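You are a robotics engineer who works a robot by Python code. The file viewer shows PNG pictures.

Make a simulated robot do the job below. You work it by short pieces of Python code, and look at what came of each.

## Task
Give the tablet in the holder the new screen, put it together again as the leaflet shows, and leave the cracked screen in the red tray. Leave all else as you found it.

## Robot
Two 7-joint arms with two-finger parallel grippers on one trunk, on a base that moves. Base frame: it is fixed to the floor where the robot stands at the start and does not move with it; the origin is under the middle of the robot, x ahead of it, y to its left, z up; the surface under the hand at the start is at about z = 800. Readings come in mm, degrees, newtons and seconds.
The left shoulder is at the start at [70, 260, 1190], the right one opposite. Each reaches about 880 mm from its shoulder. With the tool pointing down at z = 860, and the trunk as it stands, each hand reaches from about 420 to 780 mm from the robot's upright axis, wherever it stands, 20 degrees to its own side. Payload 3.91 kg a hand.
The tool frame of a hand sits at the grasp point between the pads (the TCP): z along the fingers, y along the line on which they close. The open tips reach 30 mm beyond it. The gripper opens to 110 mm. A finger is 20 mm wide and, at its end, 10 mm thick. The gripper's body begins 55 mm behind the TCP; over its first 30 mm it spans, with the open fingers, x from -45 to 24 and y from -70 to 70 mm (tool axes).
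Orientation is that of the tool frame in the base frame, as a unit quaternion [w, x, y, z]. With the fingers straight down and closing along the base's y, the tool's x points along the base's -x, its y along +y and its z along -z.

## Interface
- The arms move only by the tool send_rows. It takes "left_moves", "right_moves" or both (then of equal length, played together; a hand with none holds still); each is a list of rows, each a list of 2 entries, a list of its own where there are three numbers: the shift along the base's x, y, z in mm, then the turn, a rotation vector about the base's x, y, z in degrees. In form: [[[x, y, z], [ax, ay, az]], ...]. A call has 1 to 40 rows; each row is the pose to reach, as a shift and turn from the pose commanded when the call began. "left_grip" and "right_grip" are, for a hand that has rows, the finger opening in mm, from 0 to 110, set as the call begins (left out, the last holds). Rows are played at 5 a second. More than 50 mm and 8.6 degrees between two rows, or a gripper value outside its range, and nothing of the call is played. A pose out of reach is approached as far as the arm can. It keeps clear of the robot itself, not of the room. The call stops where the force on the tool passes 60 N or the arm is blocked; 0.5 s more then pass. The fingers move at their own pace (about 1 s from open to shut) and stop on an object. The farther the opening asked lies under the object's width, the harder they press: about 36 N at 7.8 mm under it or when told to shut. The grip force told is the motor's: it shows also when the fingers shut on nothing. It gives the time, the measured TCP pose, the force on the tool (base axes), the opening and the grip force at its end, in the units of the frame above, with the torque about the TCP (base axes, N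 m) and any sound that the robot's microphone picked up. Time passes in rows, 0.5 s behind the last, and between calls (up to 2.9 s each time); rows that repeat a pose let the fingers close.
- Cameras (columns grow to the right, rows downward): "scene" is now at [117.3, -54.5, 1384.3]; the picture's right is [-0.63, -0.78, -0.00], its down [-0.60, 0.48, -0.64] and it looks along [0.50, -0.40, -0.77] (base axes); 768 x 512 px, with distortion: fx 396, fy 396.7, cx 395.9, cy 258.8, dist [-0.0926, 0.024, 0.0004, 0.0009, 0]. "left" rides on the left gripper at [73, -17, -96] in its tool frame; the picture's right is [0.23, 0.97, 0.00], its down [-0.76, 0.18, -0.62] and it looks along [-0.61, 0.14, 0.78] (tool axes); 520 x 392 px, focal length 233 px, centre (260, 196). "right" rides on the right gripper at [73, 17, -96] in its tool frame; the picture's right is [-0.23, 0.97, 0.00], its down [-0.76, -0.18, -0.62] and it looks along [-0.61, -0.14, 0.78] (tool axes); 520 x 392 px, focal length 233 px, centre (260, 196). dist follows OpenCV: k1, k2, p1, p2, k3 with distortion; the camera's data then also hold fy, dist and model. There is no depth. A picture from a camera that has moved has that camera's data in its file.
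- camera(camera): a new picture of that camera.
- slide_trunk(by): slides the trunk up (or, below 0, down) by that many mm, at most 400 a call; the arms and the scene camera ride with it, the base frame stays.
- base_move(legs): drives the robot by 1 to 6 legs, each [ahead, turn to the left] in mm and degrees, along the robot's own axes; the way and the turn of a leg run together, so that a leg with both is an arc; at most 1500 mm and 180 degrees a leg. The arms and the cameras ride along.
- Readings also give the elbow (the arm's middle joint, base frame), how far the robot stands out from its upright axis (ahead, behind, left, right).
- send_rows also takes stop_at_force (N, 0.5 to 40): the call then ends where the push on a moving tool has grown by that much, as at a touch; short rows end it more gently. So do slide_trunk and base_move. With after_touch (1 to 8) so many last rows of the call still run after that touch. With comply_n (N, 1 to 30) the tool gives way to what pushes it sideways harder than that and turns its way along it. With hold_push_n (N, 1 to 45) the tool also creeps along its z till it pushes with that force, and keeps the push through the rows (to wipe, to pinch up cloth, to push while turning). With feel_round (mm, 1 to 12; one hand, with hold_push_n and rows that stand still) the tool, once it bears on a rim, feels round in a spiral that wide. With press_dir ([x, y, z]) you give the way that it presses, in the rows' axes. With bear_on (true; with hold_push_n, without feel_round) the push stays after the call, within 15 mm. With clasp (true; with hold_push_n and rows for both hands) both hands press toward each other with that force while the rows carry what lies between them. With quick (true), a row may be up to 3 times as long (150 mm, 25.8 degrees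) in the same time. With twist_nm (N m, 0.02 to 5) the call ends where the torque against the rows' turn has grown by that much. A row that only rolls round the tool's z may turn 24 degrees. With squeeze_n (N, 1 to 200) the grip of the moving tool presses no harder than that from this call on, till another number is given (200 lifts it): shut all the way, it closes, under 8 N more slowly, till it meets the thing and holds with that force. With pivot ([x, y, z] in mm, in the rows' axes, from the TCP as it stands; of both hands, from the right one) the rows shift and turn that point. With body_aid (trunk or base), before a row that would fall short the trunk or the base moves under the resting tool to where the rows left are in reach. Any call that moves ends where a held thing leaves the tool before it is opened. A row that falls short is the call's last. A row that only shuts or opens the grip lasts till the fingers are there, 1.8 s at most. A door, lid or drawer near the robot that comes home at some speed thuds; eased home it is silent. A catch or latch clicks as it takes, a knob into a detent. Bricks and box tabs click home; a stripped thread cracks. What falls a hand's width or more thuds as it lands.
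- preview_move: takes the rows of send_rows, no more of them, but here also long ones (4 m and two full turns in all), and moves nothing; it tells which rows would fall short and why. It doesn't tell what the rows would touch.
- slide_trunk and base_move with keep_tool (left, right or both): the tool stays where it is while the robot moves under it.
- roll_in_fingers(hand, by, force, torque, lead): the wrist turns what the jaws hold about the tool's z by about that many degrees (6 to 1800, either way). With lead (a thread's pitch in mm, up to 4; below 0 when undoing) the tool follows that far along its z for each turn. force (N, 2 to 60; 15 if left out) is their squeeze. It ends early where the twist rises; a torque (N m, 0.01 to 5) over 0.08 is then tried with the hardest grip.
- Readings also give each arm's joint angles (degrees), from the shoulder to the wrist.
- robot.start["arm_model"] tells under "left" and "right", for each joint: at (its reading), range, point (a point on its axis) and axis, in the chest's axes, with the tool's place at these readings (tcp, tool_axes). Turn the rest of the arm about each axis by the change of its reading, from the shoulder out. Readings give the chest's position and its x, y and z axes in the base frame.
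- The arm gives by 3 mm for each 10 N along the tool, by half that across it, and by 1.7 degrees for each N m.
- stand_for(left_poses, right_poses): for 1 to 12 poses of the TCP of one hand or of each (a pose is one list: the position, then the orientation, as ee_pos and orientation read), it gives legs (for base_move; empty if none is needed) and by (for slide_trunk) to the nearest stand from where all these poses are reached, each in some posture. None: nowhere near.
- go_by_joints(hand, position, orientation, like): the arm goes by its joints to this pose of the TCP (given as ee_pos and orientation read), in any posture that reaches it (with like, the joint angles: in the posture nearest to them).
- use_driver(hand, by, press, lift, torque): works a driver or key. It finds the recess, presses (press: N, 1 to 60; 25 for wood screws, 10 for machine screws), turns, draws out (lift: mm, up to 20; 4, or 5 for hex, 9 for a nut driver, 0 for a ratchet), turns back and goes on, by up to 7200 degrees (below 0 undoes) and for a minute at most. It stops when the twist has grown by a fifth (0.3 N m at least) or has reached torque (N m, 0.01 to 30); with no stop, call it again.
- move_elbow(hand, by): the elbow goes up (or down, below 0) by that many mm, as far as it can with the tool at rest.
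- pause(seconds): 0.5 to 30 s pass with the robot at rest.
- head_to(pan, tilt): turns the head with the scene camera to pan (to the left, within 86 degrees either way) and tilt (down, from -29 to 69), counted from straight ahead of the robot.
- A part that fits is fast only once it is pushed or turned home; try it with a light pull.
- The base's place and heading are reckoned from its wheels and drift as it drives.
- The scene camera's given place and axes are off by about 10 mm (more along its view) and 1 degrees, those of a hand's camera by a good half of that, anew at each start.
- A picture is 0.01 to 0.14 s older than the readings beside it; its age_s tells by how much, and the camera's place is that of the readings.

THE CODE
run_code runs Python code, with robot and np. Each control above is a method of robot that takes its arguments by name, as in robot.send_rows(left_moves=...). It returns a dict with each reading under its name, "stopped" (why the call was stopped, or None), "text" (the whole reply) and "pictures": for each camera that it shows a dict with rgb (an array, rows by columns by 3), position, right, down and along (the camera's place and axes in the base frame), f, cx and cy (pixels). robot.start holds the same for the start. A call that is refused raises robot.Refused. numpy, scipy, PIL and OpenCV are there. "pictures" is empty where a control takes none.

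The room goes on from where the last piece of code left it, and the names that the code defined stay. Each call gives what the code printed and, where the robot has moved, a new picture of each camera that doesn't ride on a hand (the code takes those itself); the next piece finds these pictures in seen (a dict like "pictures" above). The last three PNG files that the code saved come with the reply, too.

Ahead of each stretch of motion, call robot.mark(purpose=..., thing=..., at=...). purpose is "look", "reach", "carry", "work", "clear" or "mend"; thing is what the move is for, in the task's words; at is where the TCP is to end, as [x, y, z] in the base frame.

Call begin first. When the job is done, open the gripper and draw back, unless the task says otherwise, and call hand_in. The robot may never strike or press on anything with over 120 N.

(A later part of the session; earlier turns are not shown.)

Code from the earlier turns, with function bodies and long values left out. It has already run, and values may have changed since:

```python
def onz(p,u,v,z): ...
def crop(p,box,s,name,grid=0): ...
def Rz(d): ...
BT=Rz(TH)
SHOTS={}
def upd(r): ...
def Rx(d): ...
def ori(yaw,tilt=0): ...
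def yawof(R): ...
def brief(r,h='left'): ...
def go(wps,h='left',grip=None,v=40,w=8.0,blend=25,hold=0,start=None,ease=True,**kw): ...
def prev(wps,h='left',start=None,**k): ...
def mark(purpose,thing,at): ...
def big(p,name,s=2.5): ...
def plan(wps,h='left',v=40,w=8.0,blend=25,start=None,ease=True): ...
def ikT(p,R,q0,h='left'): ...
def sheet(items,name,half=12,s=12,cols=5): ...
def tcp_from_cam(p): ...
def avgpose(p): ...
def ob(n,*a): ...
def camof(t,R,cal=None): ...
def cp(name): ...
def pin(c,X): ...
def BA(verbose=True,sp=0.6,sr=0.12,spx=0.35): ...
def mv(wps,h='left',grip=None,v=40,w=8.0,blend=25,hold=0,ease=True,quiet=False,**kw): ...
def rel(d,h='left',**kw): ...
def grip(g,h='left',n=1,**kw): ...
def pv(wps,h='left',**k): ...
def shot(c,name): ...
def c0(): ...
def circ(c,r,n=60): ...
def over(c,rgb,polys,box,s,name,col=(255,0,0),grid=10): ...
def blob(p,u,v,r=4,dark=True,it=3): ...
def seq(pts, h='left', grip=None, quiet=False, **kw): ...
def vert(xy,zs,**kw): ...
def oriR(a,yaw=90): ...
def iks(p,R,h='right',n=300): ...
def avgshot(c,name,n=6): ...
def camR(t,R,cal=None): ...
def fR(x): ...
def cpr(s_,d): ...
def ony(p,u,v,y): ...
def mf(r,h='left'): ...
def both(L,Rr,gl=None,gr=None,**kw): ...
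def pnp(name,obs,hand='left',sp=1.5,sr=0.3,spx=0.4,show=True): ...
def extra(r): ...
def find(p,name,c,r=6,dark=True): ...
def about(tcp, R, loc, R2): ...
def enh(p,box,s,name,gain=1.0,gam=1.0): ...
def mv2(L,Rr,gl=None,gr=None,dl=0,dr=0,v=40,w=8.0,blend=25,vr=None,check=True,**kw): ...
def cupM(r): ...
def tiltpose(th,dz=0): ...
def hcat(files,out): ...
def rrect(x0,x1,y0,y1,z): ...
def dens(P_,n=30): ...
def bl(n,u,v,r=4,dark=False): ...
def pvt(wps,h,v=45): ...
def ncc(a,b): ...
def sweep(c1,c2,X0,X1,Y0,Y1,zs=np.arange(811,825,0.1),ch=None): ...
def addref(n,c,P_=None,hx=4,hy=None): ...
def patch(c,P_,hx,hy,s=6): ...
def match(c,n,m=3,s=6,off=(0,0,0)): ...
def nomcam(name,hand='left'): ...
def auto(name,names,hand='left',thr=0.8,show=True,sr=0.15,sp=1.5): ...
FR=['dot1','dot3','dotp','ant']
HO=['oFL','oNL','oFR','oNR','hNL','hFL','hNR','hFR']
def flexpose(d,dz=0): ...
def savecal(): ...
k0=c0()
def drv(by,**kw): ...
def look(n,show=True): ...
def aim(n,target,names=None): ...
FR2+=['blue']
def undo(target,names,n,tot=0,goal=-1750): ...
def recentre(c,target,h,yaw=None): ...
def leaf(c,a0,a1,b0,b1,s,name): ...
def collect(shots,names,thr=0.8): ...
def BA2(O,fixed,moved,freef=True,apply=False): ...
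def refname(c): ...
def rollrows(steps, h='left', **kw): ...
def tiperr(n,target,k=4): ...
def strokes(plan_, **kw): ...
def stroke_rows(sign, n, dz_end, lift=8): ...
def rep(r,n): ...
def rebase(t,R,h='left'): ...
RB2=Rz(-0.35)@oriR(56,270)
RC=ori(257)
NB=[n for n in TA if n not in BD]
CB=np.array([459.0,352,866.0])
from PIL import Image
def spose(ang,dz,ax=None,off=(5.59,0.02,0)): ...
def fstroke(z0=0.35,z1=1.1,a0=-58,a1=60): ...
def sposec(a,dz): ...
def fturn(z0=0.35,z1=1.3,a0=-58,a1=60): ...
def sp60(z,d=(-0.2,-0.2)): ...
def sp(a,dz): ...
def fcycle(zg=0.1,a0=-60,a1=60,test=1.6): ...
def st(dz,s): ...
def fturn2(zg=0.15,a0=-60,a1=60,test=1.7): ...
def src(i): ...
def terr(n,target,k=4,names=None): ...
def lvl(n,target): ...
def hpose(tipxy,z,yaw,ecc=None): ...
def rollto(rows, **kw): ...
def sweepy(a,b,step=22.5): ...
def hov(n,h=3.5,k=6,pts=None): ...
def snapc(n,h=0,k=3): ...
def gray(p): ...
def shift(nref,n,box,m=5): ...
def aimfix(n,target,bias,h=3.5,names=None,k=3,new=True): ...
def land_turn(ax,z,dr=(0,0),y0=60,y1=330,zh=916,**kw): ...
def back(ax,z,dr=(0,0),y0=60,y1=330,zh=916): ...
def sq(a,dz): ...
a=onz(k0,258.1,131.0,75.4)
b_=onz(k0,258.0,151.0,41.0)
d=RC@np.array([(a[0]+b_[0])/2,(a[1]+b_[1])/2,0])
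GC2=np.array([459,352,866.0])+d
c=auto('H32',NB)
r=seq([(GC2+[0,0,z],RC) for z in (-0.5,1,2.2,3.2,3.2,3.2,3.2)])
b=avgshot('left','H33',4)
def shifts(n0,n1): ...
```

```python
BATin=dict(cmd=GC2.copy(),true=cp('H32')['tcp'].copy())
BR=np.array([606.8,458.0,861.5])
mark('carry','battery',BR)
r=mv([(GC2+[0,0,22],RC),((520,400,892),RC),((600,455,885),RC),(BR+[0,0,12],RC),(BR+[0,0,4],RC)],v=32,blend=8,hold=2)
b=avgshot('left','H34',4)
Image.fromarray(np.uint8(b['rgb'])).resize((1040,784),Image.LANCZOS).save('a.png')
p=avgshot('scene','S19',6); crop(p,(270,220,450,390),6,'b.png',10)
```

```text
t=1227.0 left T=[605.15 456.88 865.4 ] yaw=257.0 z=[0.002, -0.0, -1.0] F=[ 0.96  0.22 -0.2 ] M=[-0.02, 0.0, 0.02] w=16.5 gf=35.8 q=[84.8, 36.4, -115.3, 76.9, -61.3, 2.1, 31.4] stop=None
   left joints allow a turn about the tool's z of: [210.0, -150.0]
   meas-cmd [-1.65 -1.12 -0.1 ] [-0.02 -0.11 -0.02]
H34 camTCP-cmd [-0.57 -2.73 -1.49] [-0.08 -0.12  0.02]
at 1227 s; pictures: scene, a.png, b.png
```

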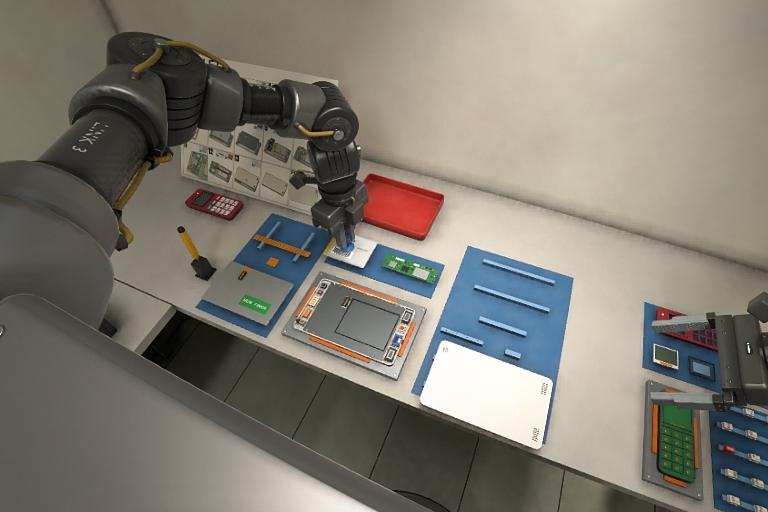

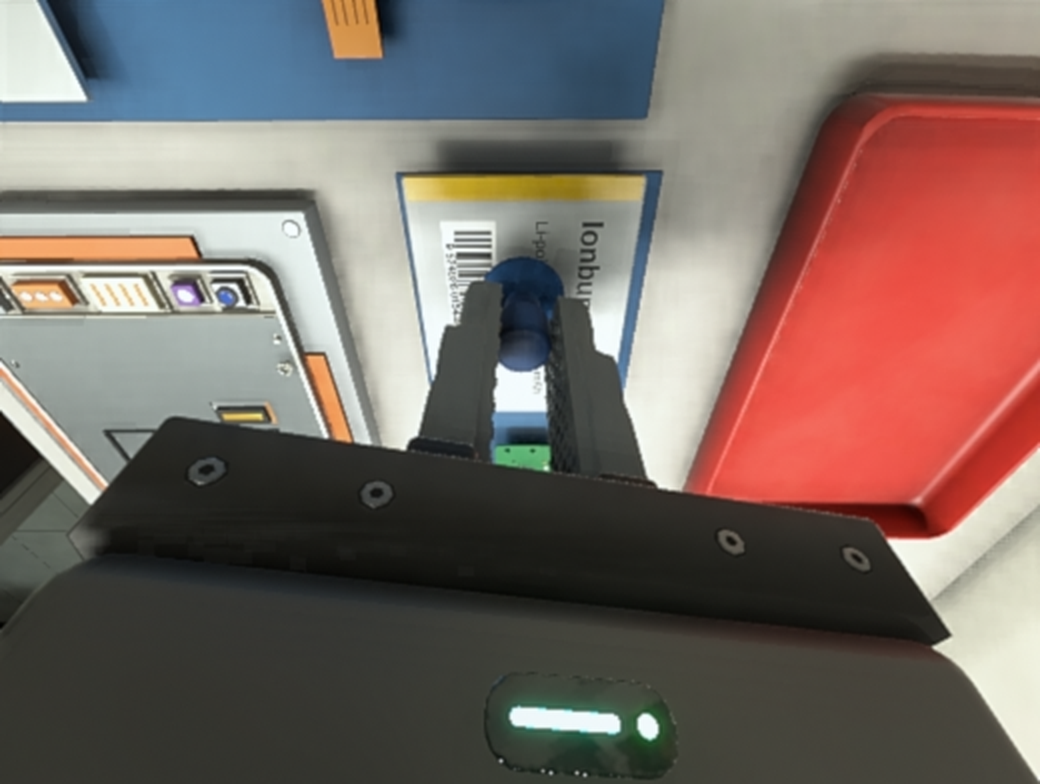

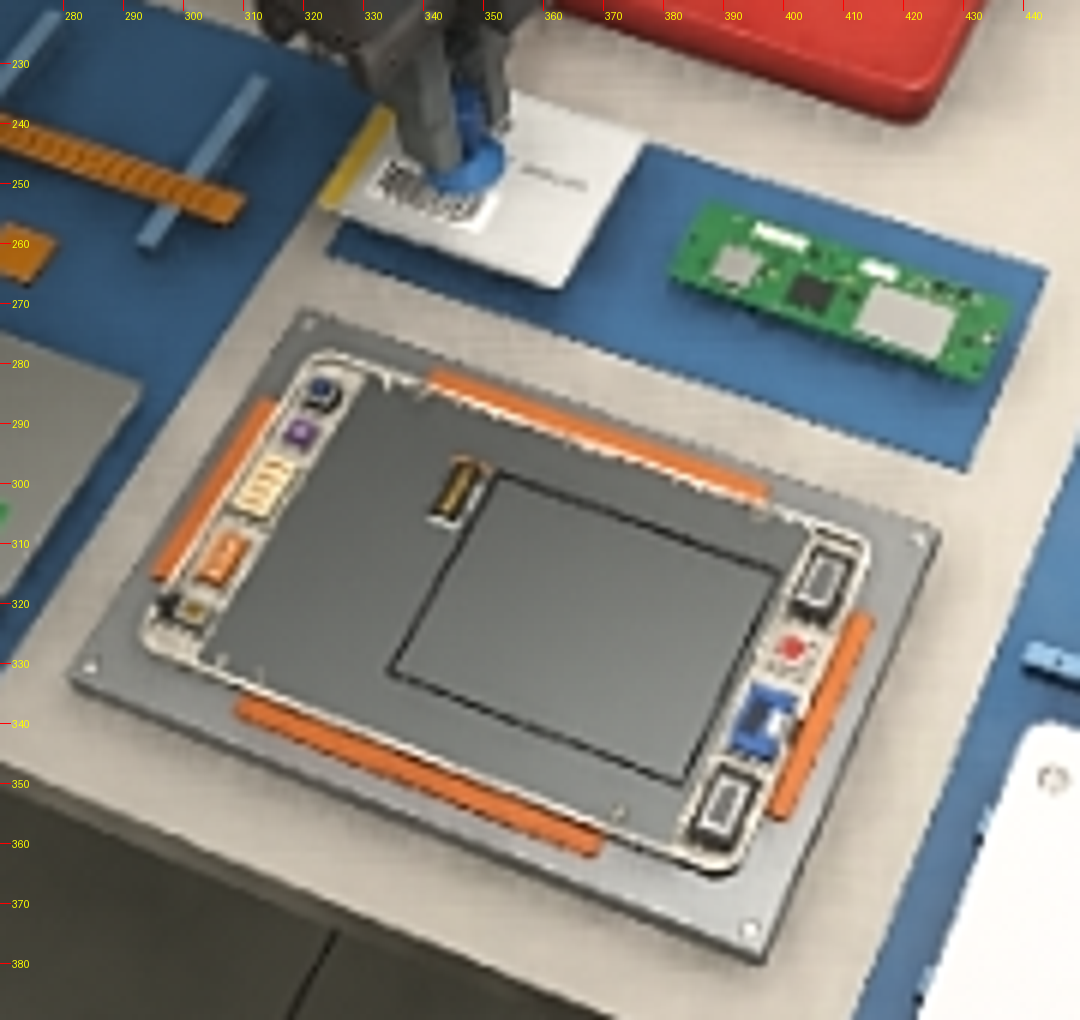

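```python
def mktilt(p0,R0,ax=Rx,pv=(0,-12,-44.5)):
    PIV=np.array(p0)+np.array(pv)
    def f(th,dz=0):
        Q=ax(th); return (PIV+Q@(np.array(p0)-PIV)+np.array([0,0,dz]),Q@R0)
    return f
r=seq([(BR+[0,0,z],RC) for z in (1.5,0,-1.2,-2.2,-2.2,-2.2)]); print(mf(r))
tp=mktilt(BR+[0,0,-2.2],RC)
mark('work','suction cup',tp(20)[0])
r=seq([tp(t) for t in (2,4.5,7,9,9,9)]); print(mf(r),cupM(r),r.get('heard'))
b=avgshot('left','H35',3); crop(b,(170,60,360,240),5,'a.png',10)
```

```text
t=1228.3 left T=[606.63 456.59 861.6 ] yaw=257.0 z=[0.002, -0.0, -1.0] F=[-0.37  0.69  2.8 ] M=[0.02, 0.01, 0.02] w=16.5 gf=35.9 q=[84.3, 36.1, -115.4, 76.0, -60.8, 2.2, 30.9] stop=None
   left joints allow a turn about the tool's z of: [210.0, -150.0]
   meas-cmd [-0.17 -1.41  2.3 ] [-0.02 -0.11 -0.02]
[-0.06  0.75  2.  ]
t=1229.6 left T=[607.47 449.58 863.3 ] yaw=256.8 z=[-0.001, 0.149, -0.989] F=[-0.02  0.41  3.4 ] M=[-0.2, -0.01, 0.02] w=16.5 gf=36.4 q=[85.1, 30.8, -117.3, 75.4, -66.5, -2.5, 35.7] stop=None
   left joints allow a turn about the tool's z of: [220.0, -140.0]
   meas-cmd [ 0.67 -1.31  2.67] [-0.43  0.03 -0.02]
[0.24 0.52 4.18] [-0.24 -0.01  0.02] None
H35 camTCP-cmd [ 1.72 -2.39  1.21] [-0.47  0.09 -0.16]
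at 1230 s; pictures: scene, a.png
```

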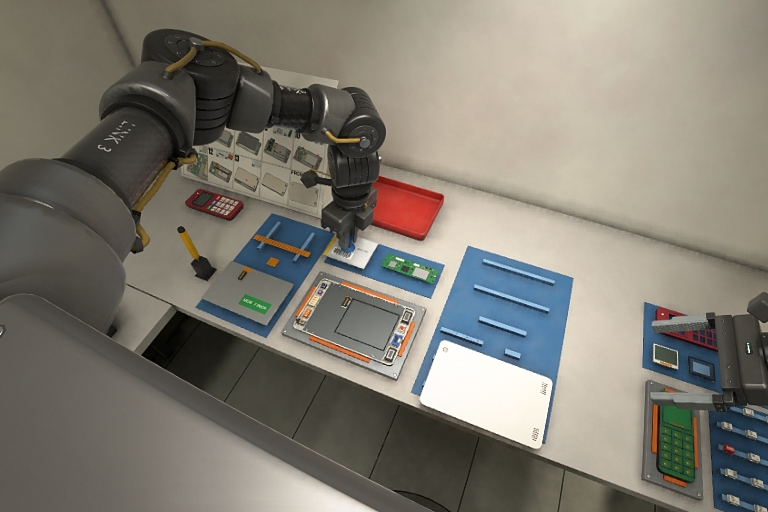

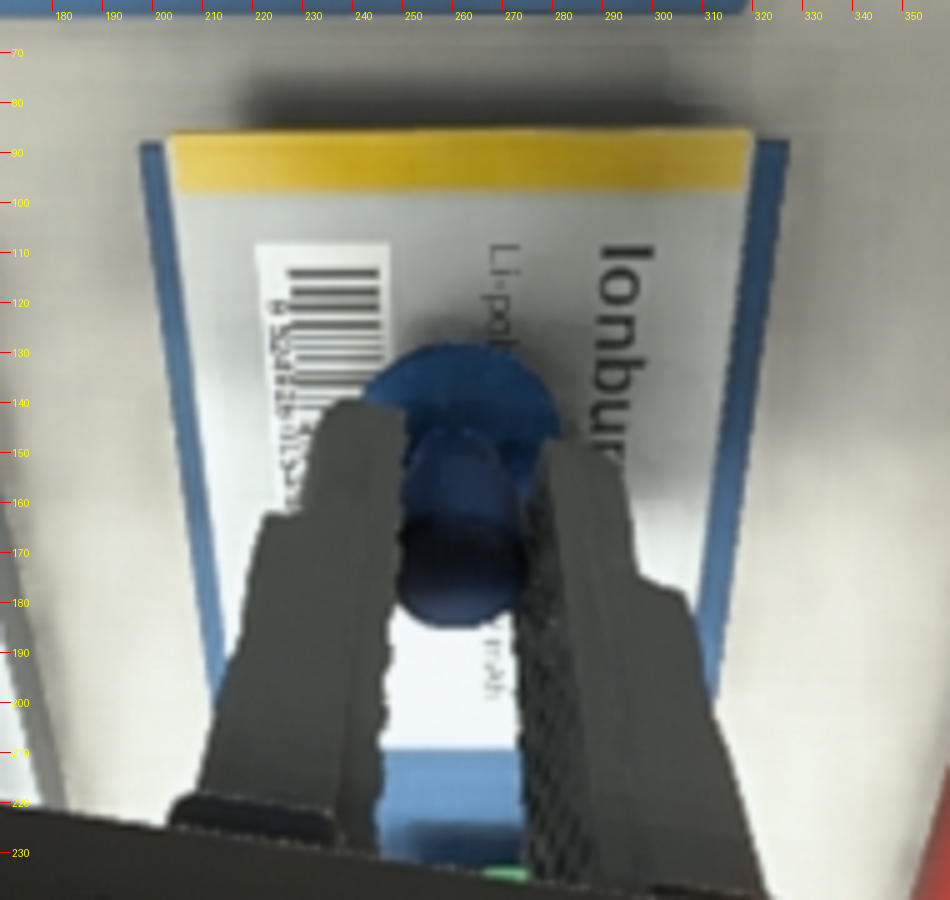

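```python
r=seq([tp(9,-1.2),tp(10,-2.0),tp(12,-2),tp(14,-2),tp(14,-2),tp(14,-2)]); print(mf(r),cupM(r),r.get('heard'))
b=avgshot('left','H36',3); crop(b,(170,60,360,240),5,'a.png',10)
```

```text
t=1230.9 left T=[606.67 445.56 862.4 ] yaw=256.8 z=[-0.002, 0.238, -0.971] F=[0.84 0.14 5.  ] M=[-0.03, 0.01, 0.01] w=16.5 gf=35.9 q=[85.0, 27.0, -118.7, 73.8, -70.0, -4.6, 38.7] stop=None
   left joints allow a turn about the tool's z of: [220.0, -140.0]
   meas-cmd [-0.13 -1.31  3.52] [-0.24  0.07  0.21]
[0.4  0.03 5.65] [-0.09  0.04  0.02] None
H36 camTCP-cmd [ 1.14 -2.42  2.11] [-0.09  0.21  0.12]
at 1231 s; pictures: scene, a.png
```

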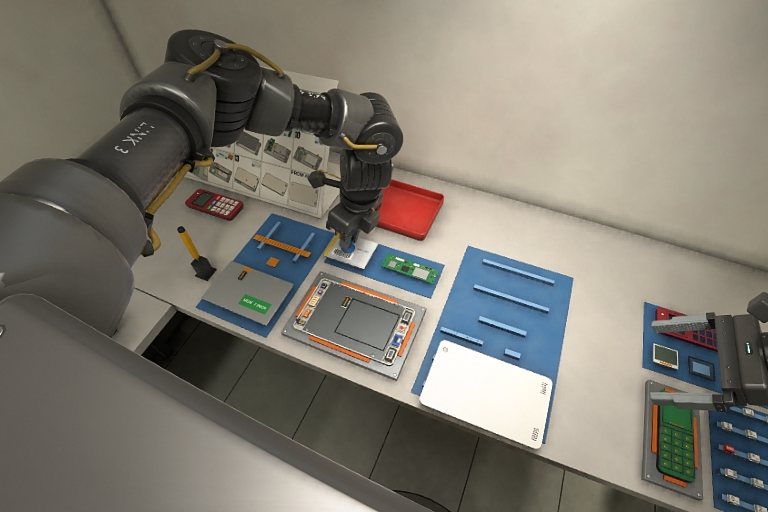

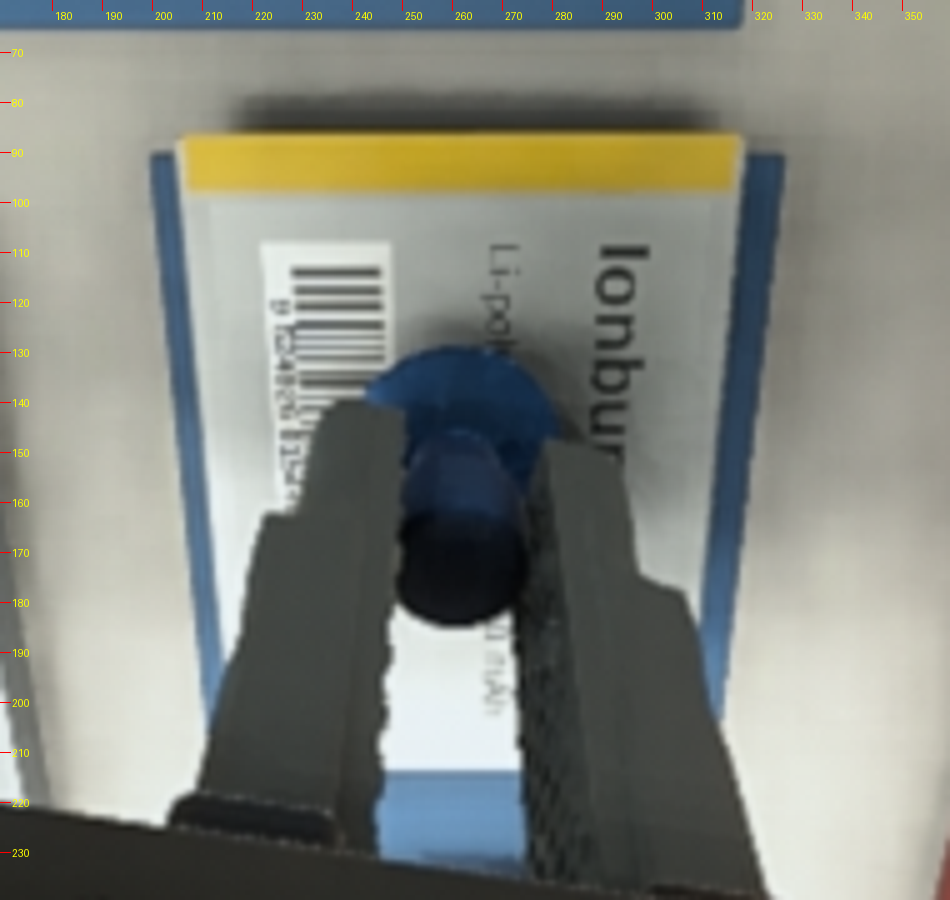

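```python
PC=np.array([457.3,369.5,861.0])
mark('clear','battery',tp(14,14)[0])
r=seq([tp(14,z) for z in (1,5,11)],quiet=True); print(BT.T@np.array(r['left_ft_force']))
mark('reach','mid-plate',PC)
r=mv([((590,435,888),Rx(9)@RC),((480,378,888),RC),(PC+[0,0,16],RC),(PC+[0,0,5],RC)],v=34,blend=8,hold=3)
b=avgshot('left','H37',6); c=auto('H37',FR+FR2+HO,thr=0.7); print(c['tcp'])
Image.fromarray(np.uint8(b['rgb'])).resize((1040,784),Image.LANCZOS).save('a.png')
```

```text
[-0.1   0.02 -0.2 ]
t=1233.7 left T=[458.75 368.76 866.9 ] yaw=257.1 z=[-0.001, 0.004, -1.0] F=[-0.53 -0.1   0.3 ] M=[0.01, 0.02, 0.0] w=16.5 gf=36.0 q=[82.1, 37.5, -113.6, 113.6, -66.1, -16.8, 63.4] stop=None
   left joints allow a turn about the tool's z of: [240.0, -110.0]
   meas-cmd [ 1.45 -0.74  0.9 ] [0.25 0.06 0.1 ]
H37 camTCP-cmd [ 3.11 -1.26 -1.82] [0.17 0.07 0.14]
H37 true-cmd [ 1.07 -1.77  0.07 -0.   -0.04  0.07] res px {'oFL': [0.1, -0.2], 'oNL': [0.0, 0.1], 'oFR': [-0.2, 0.1], 'oNR': [0.1, -0.0]}
[458.37 367.73 866.07]
at 1234 s; pictures: scene, a.png
```

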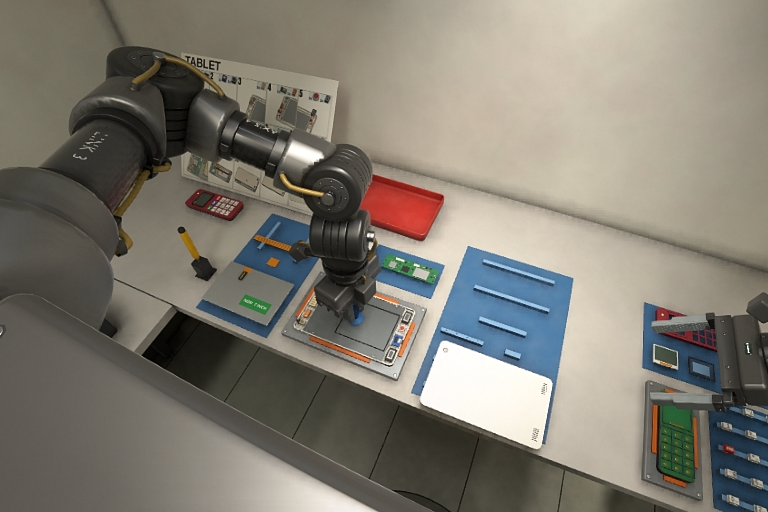

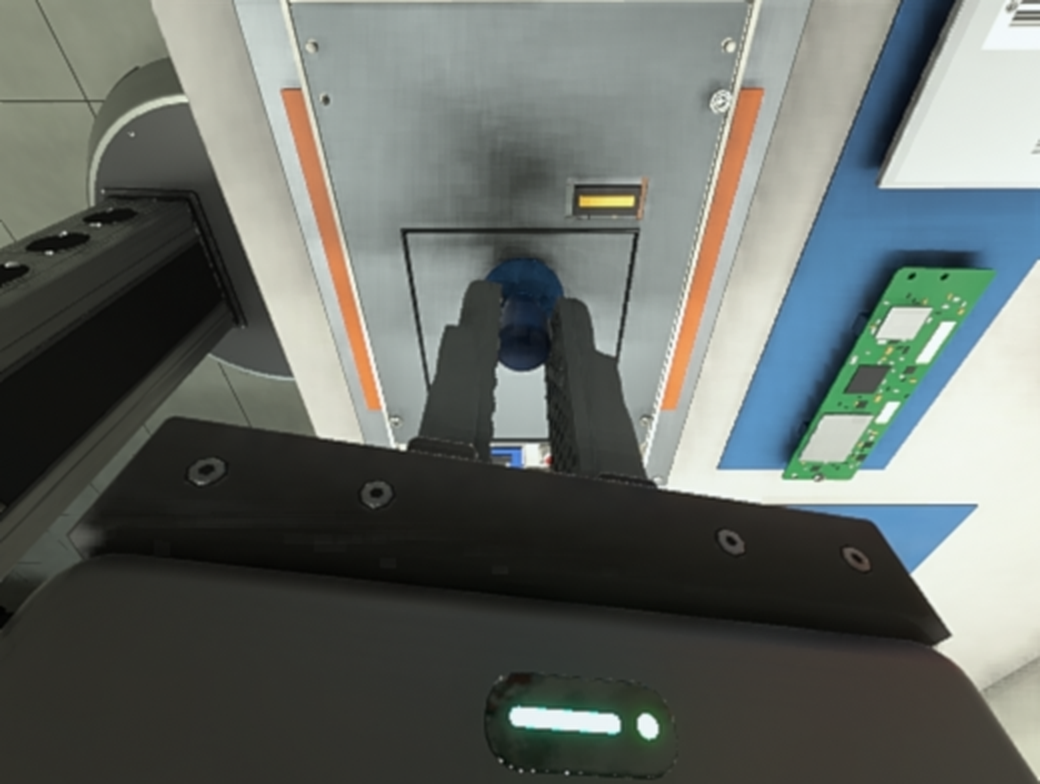

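```python
r=seq([(PC+[0,0,z],RC) for z in (2,0,-1.2,-2.1,-2.1,-2.1)]); print(mf(r))
b=avgshot('left','H38',6)
mark('work','mid-plate',PC+[0,0,12])
r=seq([(PC+[0,0,z],RC) for z in (-0.6,0.8,1.8,2.6,2.6,2.6,2.6)]); print(mf(r),cupM(r),r.get('heard'))
b=avgshot('left','H39',6)
BX={'plate rim':(198,105,215,125),'NL hole':(152,40,168,54),'pin N':(145,12,162,27),'pin F':(360,11,373,26),'FL':(356,40,371,57),'connector':(293,92,320,106),'stop N':(134,34,150,52),'stop F':(374,34,390,52),'NR':(190,205,203,218),'FR':(318,205,330,218)}
def shifts(n0,n1,B=BX):
    for nm,box in B.items():
        s_,v=shift(n0,n1,box,m=6); print('  %-14s'%nm,np.round(s_,1),round(v,2))
shifts('H38','H39')
crop(SHOTS['H38'],(120,0,420,240),3,'t1.png',10); crop(b,(120,0,420,240),3,'t2.png',10); hcat(['t1.png','t2.png'],'a.png')
```

```text
t=1235.0 left T=[459.34 368.13 862.3 ] yaw=257.1 z=[0.001, 0.006, -1.0] F=[-0.75  0.35 11.1 ] M=[0.02, -0.04, 0.0] w=16.5 gf=36.5 q=[81.6, 37.4, -113.7, 113.1, -65.7, -17.2, 62.9] stop=None
   left joints allow a turn about the tool's z of: [240.0, -110.0]
   meas-cmd [ 2.04 -1.37  3.4 ] [ 0.34 -0.07  0.1 ]
[ 0.12  0.51 10.02]
H38 camTCP-cmd [ 2.46 -2.19  2.84] [ 0.12 -0.14  0.04]
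t=1236.5 left T=[457.71 368.15 862.5 ] yaw=257.2 z=[0.002, 0.002, -1.0] F=[ 2.53 -1.63 -0.4 ] M=[-0.04, -0.08, -0.03] w=16.5 gf=36.5 q=[81.6, 37.6, -113.6, 113.6, -65.9, -17.4, 63.2] stop=None
   left joints allow a turn about the tool's z of: [240.0, -110.0]
   meas-cmd [ 0.41 -1.35 -1.1 ] [ 0.09 -0.14  0.21]
[ 2.62 -0.81 -1.18] [ 0.04  0.03 -0.03] None
H39 camTCP-cmd [ 2.38 -1.92 -1.29] [ 0.07 -0.21  0.08]
  plate rim      [ 0.2 -0.2] 0.99
  NL hole        [ 0.5 -0.2] 0.95
  pin N          [0.7 0. ] 0.91
  pin F          [-0.2  0.2] 0.96
  FL             [-0.2  0.2] 0.96
  connector      [ 0.  -0.2] 1.0
  stop N         [0.8 0.2] 0.99
  stop F         [-0.2  0.2] 0.98
  NR             [ 0.3 -0.3] 0.94
  FR             [ 0.  -0.5] 0.91
at 1237 s; pictures: scene, a.png
```

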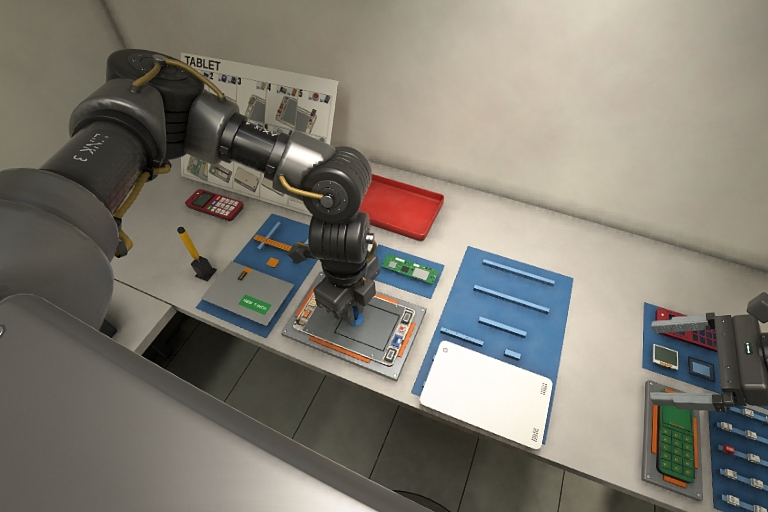

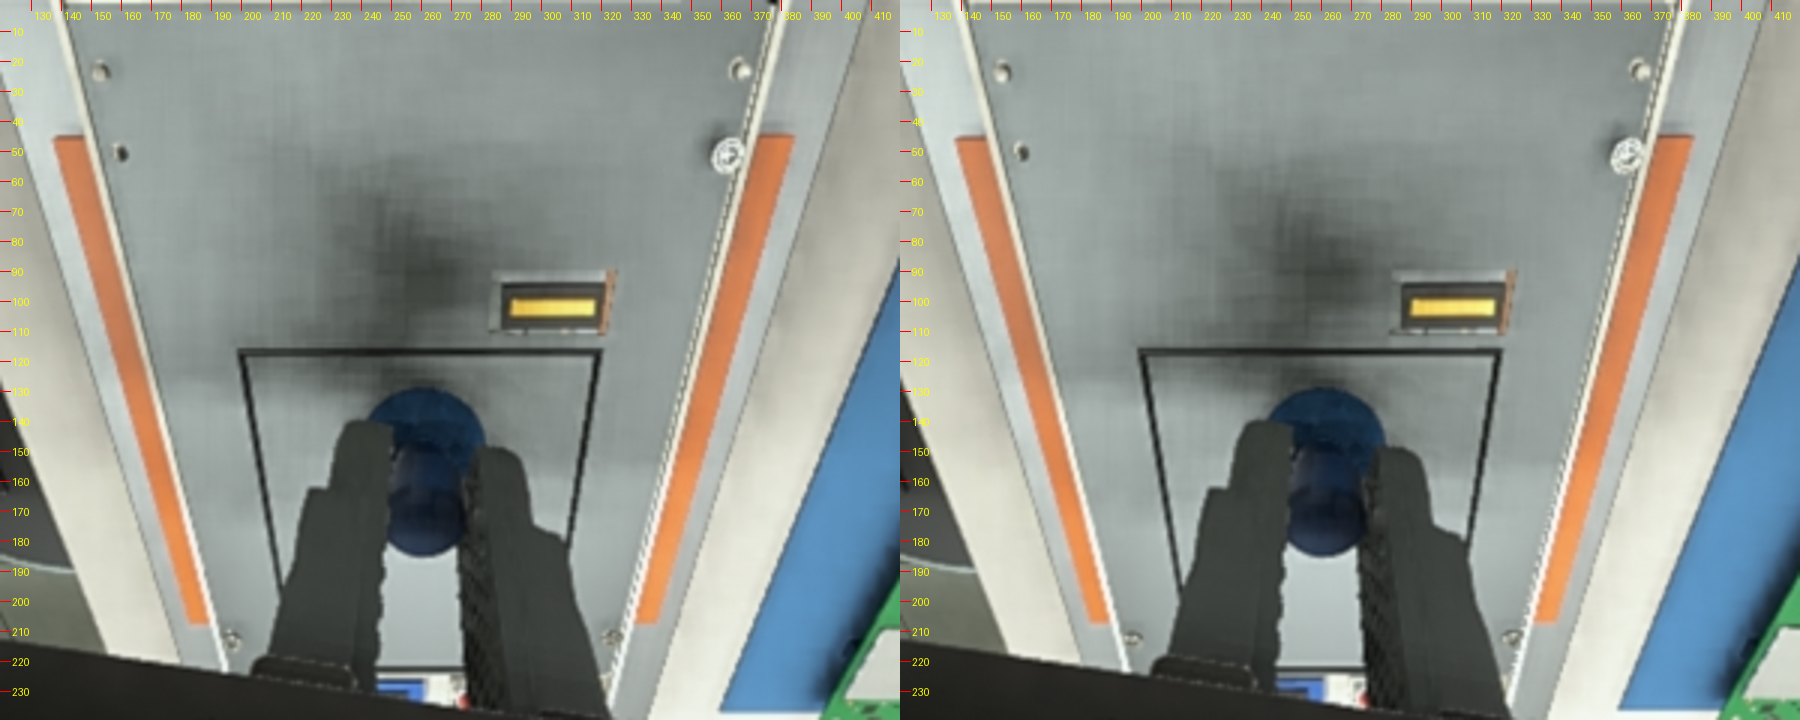

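```python
PC=np.array([458.2,369.2,862.9])
r=seq([(PC+[0,0,z],RC) for z in (0.9,1.8,2.6,3.2,3.2,3.2,3.2)]); print(mf(r),cupM(r),r.get('heard'))
b=avgshot('left','H40',6)
shifts('H39','H40')
crop(SHOTS['H39'],(120,0,420,240),3,'t1.png',10); crop(b,(120,0,420,240),3,'t2.png',10); hcat(['t1.png','t2.png'],'a.png')
```

```text
t=1238.0 left T=[458.04 367.78 866.4 ] yaw=257.1 z=[-0.001, 0.006, -1.0] F=[-0.16 -0.27 -3.1 ] M=[0.02, 0.02, -0.02] w=16.5 gf=35.8 q=[82.0, 37.5, -113.4, 113.6, -66.3, -16.8, 63.4] stop=None
   left joints allow a turn about the tool's z of: [240.0, -110.0]
   meas-cmd [-0.16 -1.42  0.3 ] [0.36 0.04 0.1 ]
[ 0.09  0.04 -2.24] [ 0.04  0.01 -0.02] None
H40 camTCP-cmd [ 1.52 -1.88 -0.96] [0.2  0.1  0.18]
  plate rim      [0. 0.] 1.0
  NL hole        [-0.2 -1.2] 0.52
  pin N          [ 1.  -0.7] 0.67
  pin F          [-2.   0.2] 0.77
  FL             [-1.7 -1. ] 0.89
  connector      [-0.8 -1.2] 0.98
  stop N         [ 1.2 -0.2] 0.98
  stop F         [-2.5  0.2] 0.97
  NR             [ 0.2 -1. ] 0.94
  FR             [-0.3 -1.2] 0.88
at 1238 s; pictures: scene, a.png
```

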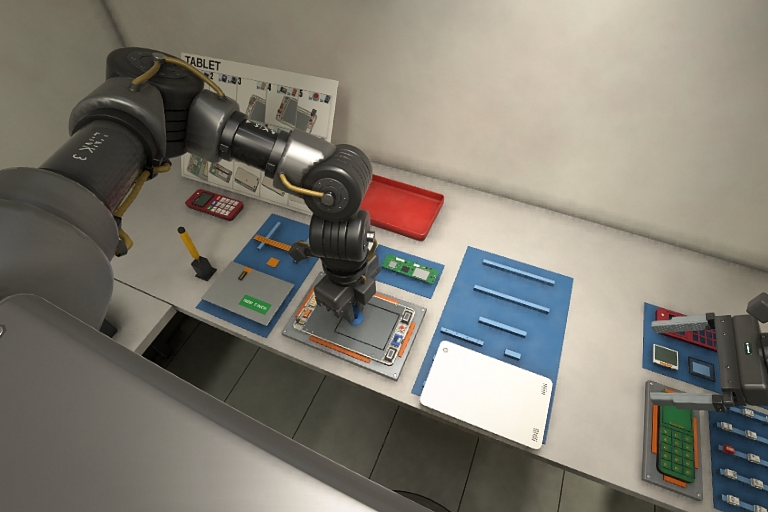

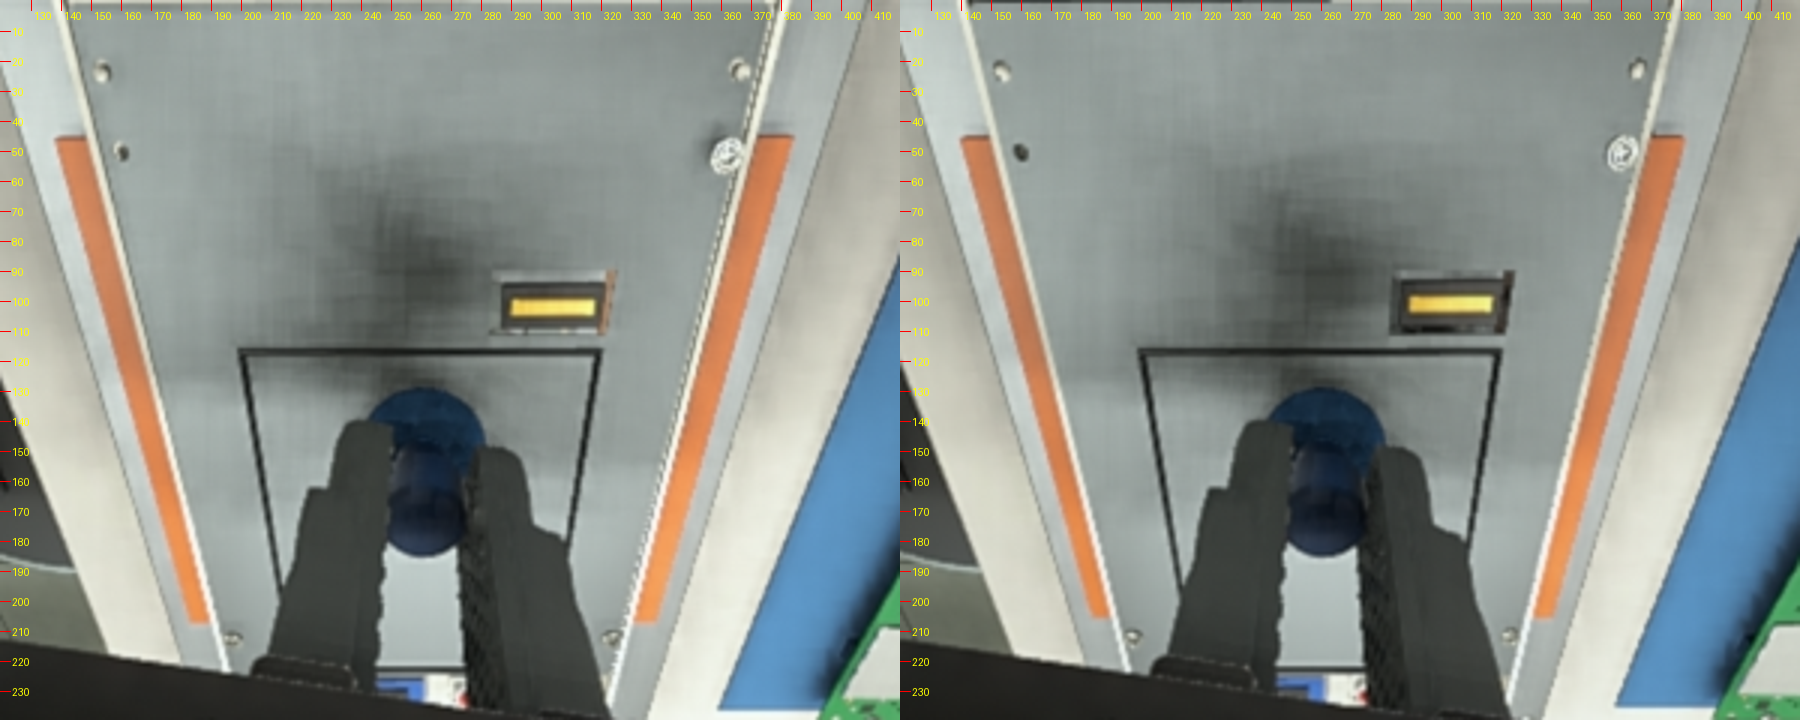

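```python
r=seq([(PC+[0,0,z],RC) for z in (4,5,6,7,7.6,7.6,7.6,7.6)]); print(mf(r),cupM(r),r.get('heard'))
b=avgshot('left','H41',6)
shifts('H40','H41')
crop(SHOTS['H40'],(120,0,420,240),3,'t1.png',10); crop(b,(120,0,420,240),3,'t2.png',10); hcat(['t1.png','t2.png'],'a.png')
```

```text
t=1239.7 left T=[458.61 367.56 870.6 ] yaw=257.1 z=[-0.001, 0.006, -1.0] F=[-0.78  0.16 -2.4 ] M=[0.02, -0.01, -0.02] w=16.5 gf=35.8 q=[82.4, 37.6, -113.3, 114.0, -66.7, -16.6, 63.8] stop=None
   left joints allow a turn about the tool's z of: [240.0, -110.0]
   meas-cmd [ 0.41 -1.64  0.1 ] [0.36 0.04 0.1 ]
[ 0.17  0.06 -2.49] [ 0.01 -0.05 -0.02] None
H41 camTCP-cmd [ 1.43 -1.56 -1.53] [ 0.1   0.03 -0.04]
  plate rim      [0. 0.] 1.0
  NL hole        [0. 0.] 0.99
  pin N          [0.2 0. ] 0.98
  pin F          [-0.3  0. ] 0.96
  FL             [0. 0.] 0.95
  connector      [0. 0.] 1.0
  stop N         [ 0.7 -1. ] 0.9
  stop F         [-2.3 -1.2] 0.94
  NR             [-0.2  0. ] 0.96
  FR             [0. 0.] 0.98
at 1240 s; pictures: scene, a.png
```

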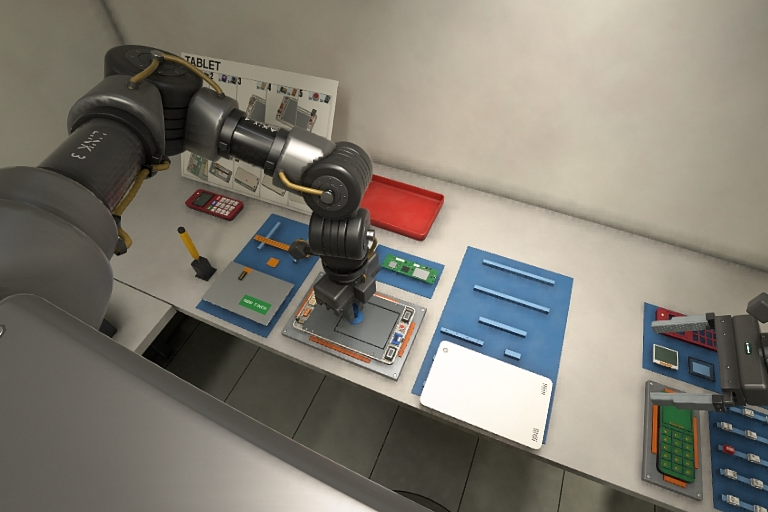

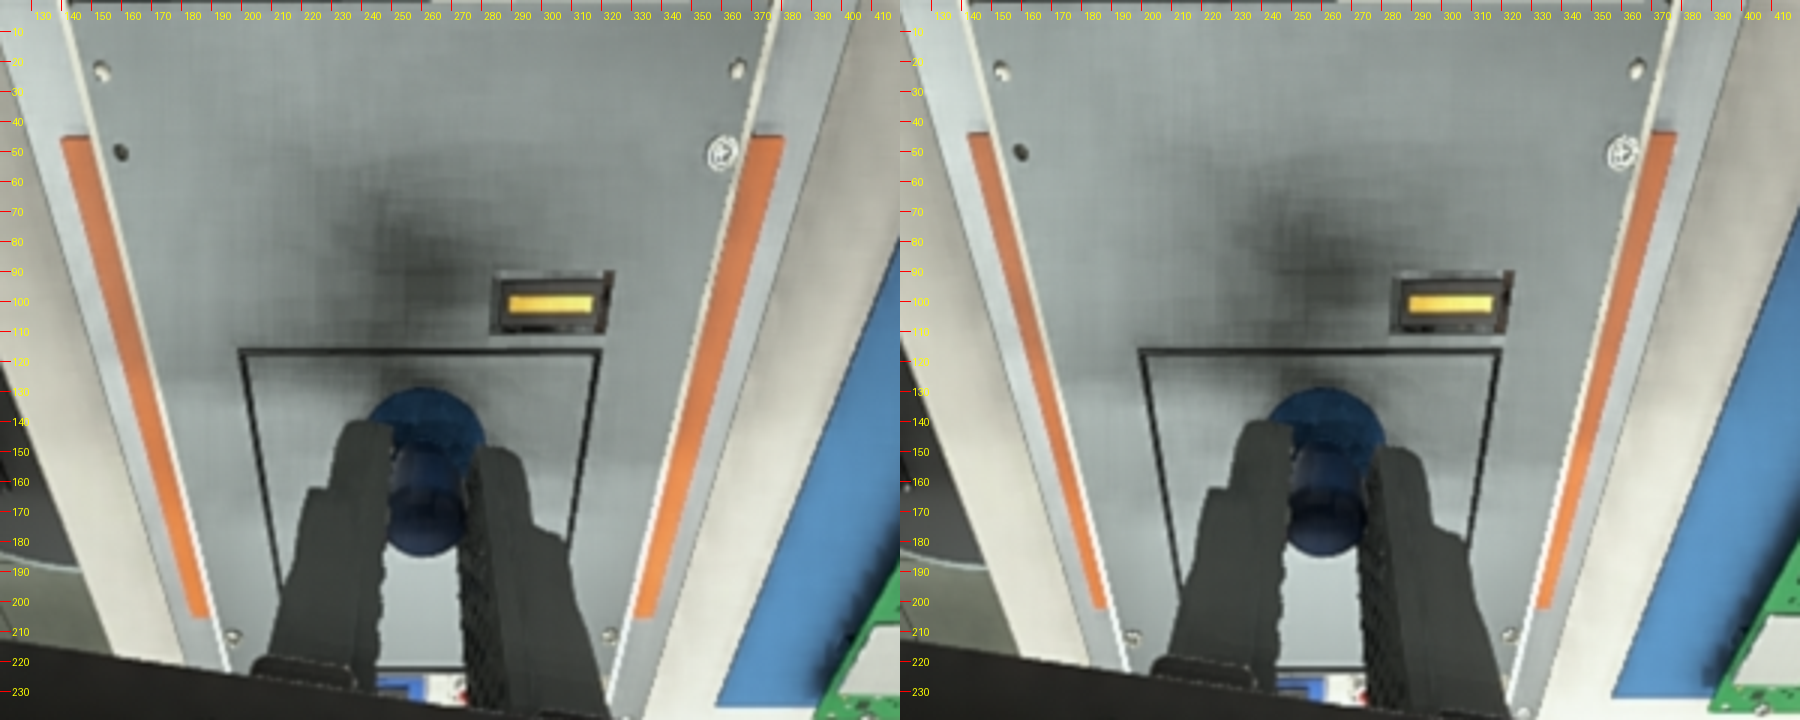

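```python
RBR=np.array([457.3,260.6,849.0])
mark('mend','tablet',RBR)
L=[(PC+[0,0,4],RC),(PC+[0,0,1.2],RC)]
Rr=[((475,60,925),Rz(-0.35)@oriR(50,270)),((457.3,210,885),RB2),(RBR+[0,-4,10],RB2),(RBR,RB2)]
print(pvt(Rr,'right'))
r=mv2(L,Rr,v=2,vr=36,blend=12)
r=upd(robot.pause(seconds=0.6)); print(mf(r,'left'),mf(r,'right'))
p=avgshot('right','R31',6); enh(p,(100,0,430,260),4,'a.png',1.2,0.8)
b=avgshot('left','H42',4); crop(b,(150,160,370,260),6,'b.png',10)
```

```text
every row is in reach
t=1243.0 left T=[457.95 368.82 865.8 ] yaw=257.1 z=[-0.001, 0.004, -1.0] F=[ 0.31 -0.47  0.2 ] M=[-0.04, -0.0, 0.0] w=16.5 gf=35.8 q=[81.7, 37.5, -113.4, 113.2, -66.1, -17.0, 63.0] stop=None
   left joints allow a turn about the tool's z of: [240.0, -110.0]
   right joints allow a turn about the tool's z of: [330.0, -70.0]
t=1243.0 right T=[459.85 261.46 847.7 ] yaw=269.3 z=[-0.0, 0.829, -0.559] F=[ 0.39 -0.08  0.  ] M=[-0.01, 0.0, -0.01] w=109.6 gf=0.0 q=[62.8, 6.6, -110.2, 83.6, -11.0, -1.1, -118.5] stop=None
   left joints allow a turn about the tool's z of: [240.0, -110.0]
   right joints allow a turn about the tool's z of: [330.0, -70.0]
[-0.35 -0.62 -0.38] [ 0.08 -0.08 -0.28]
H42 camTCP-cmd [ 0.65 -0.8  -1.24] [0.03 0.11 0.1 ]
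at 1244 s; pictures: scene, a.png, b.png
```

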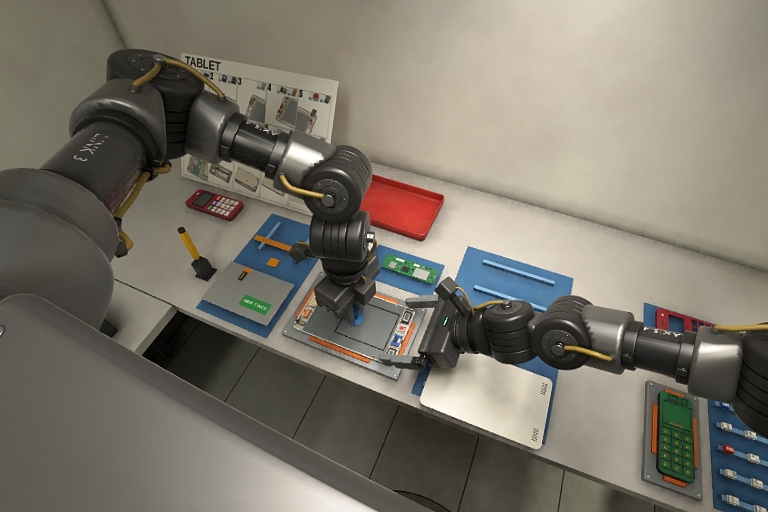

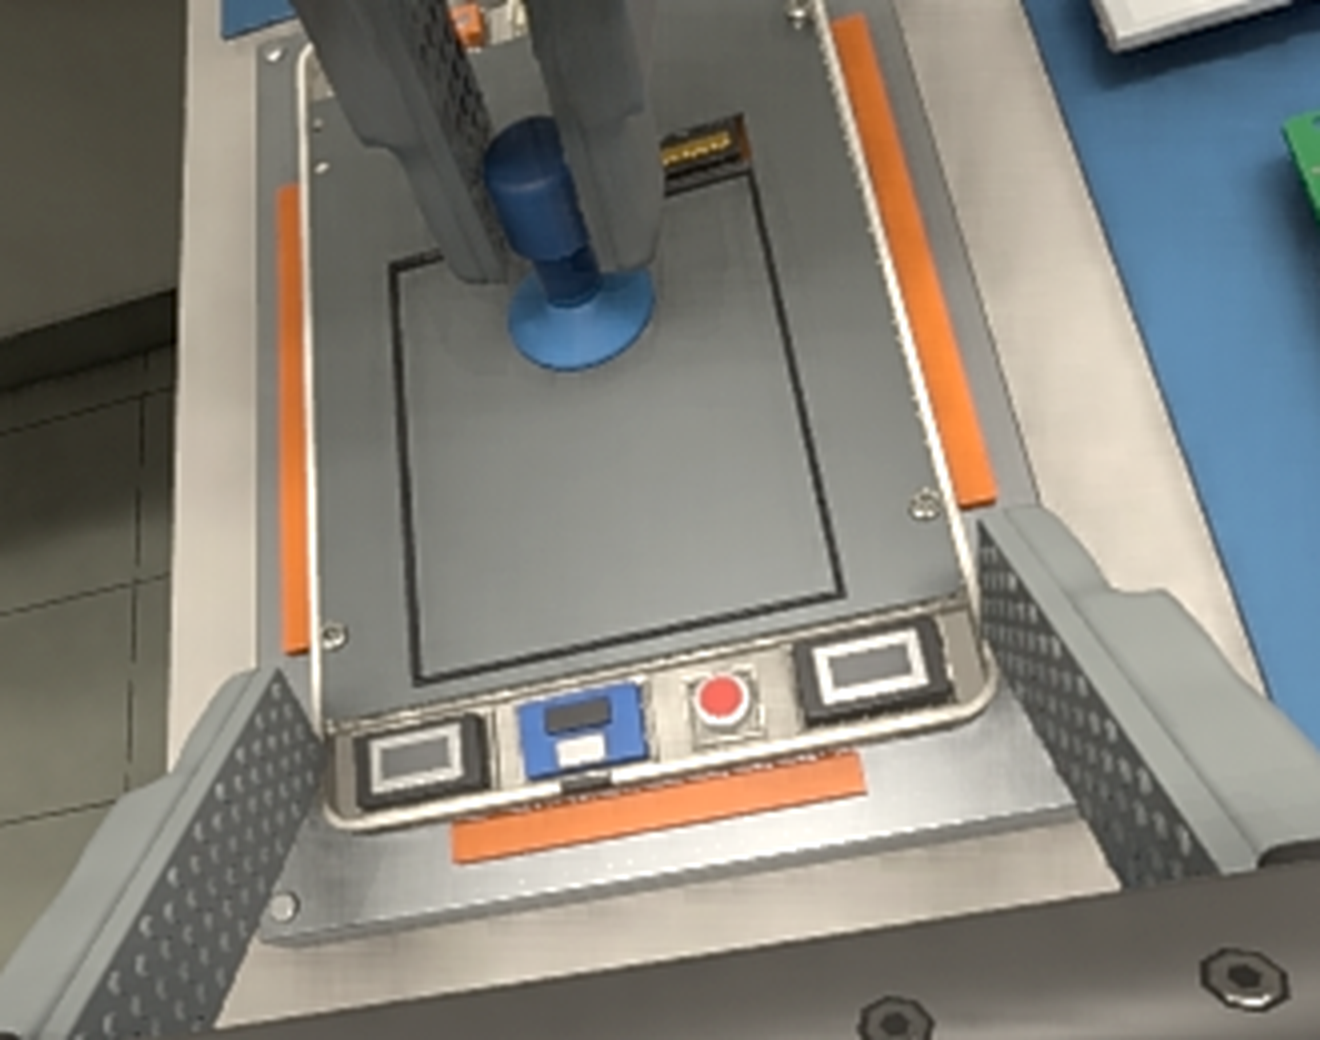

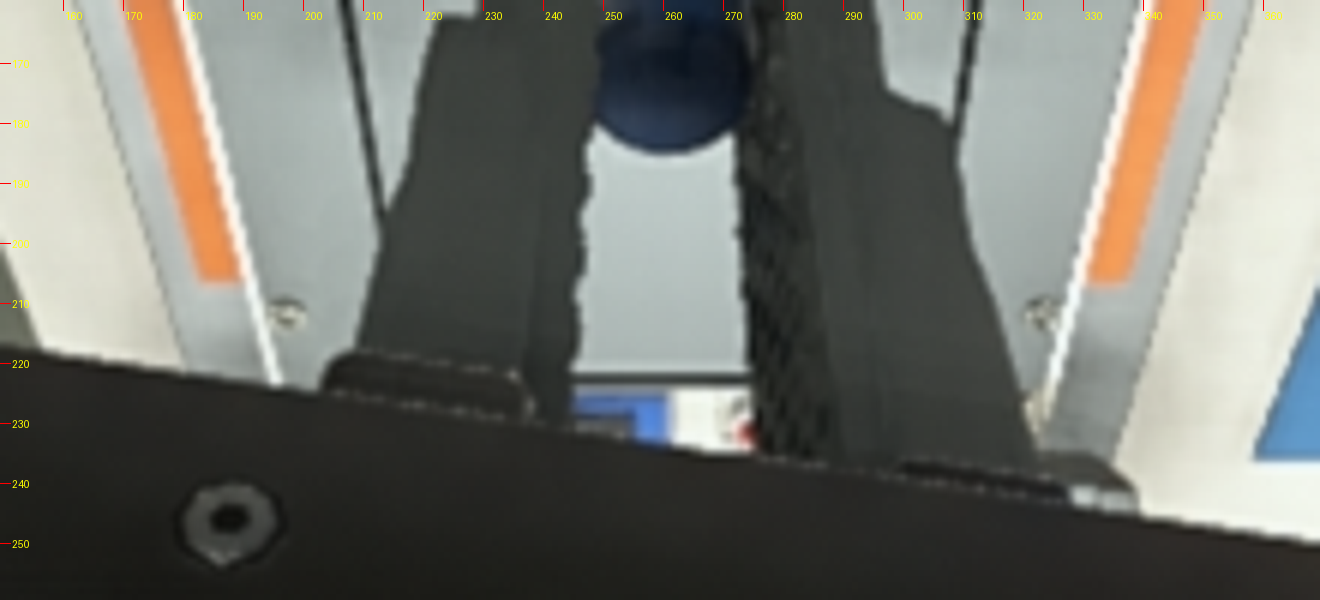

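```python
cR=auto('R31',FR2+['oFR','oNR','hNR','hFL','oNL','oFL','hNL'],'right',thr=0.6,sp=2.5,sr=0.5)
for sy in (-1,1):
    for y in (55,65):
        print(cR['tcp']+cR['R']@np.array([-9.5,sy*y,29.8]))
cR0=auto('R30',FR2+['oFR','oNR','hNR','hFL','oNL','oFL','hNL'],'right',thr=0.6,sp=2.5,sr=0.5); print(cR0['tcp'],SHOTS['R30']['cmd'][0])
```

```text
R31 true-cmd [ 2.48 -0.14 -1.51  1.01  0.56  0.35] res px {'spF': [0.1, 1.0], 'spN': [0.2, -1.1], 'red': [0.0, 0.8], 'blue': [0.2, -0.3], 'oFR': [-0.3, -0.6], 'oNR': [-0.2, -0.0], 'hNR': [0.0, 0.3]}
[404.54 280.28 823.84]
[394.54 280.28 823.94]
[514.53 280.29 822.76]
[524.53 280.3  822.66]
R30 true-cmd [ 0.69  0.09 -1.08 -0.1  -0.07 -0.05] res px {'oNR': [0.0, -0.0], 'oNL': [0.0, 0.0]}
[458.99 305.69 847.92] [458.3 305.6 849. ]
at 1244 s; pictures: none, as the robot has not moved
```

```python
RBR=np.array([456.5,261.2,849.0])
r=seq([(RBR+[0,0,z],RB2) for z in (-2.5,-5,-7,-8.5,-8.5,-8.5,-8.5)],'right'); print(mf(r,'right'),mf(r,'left'))
```

```text
t=1245.1 right T=[458.61 261.91 842.3 ] yaw=270.3 z=[0.007, 0.836, -0.549] F=[0.31 1.06 7.3 ] M=[0.18, -0.2, -0.02] w=109.6 gf=0.4 q=[61.8, 6.4, -110.5, 82.8, -9.6, -0.9, -120.0] stop=None
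   right joints allow a turn about the tool's z of: [320.0, -70.0]
   meas-cmd [2.11 0.71 1.8 ] [ 0.7  -0.35  0.08]
[0.18 0.88 6.7 ] [ 0.05 -0.16 -0.53]
at 1245 s; pictures: scene
```

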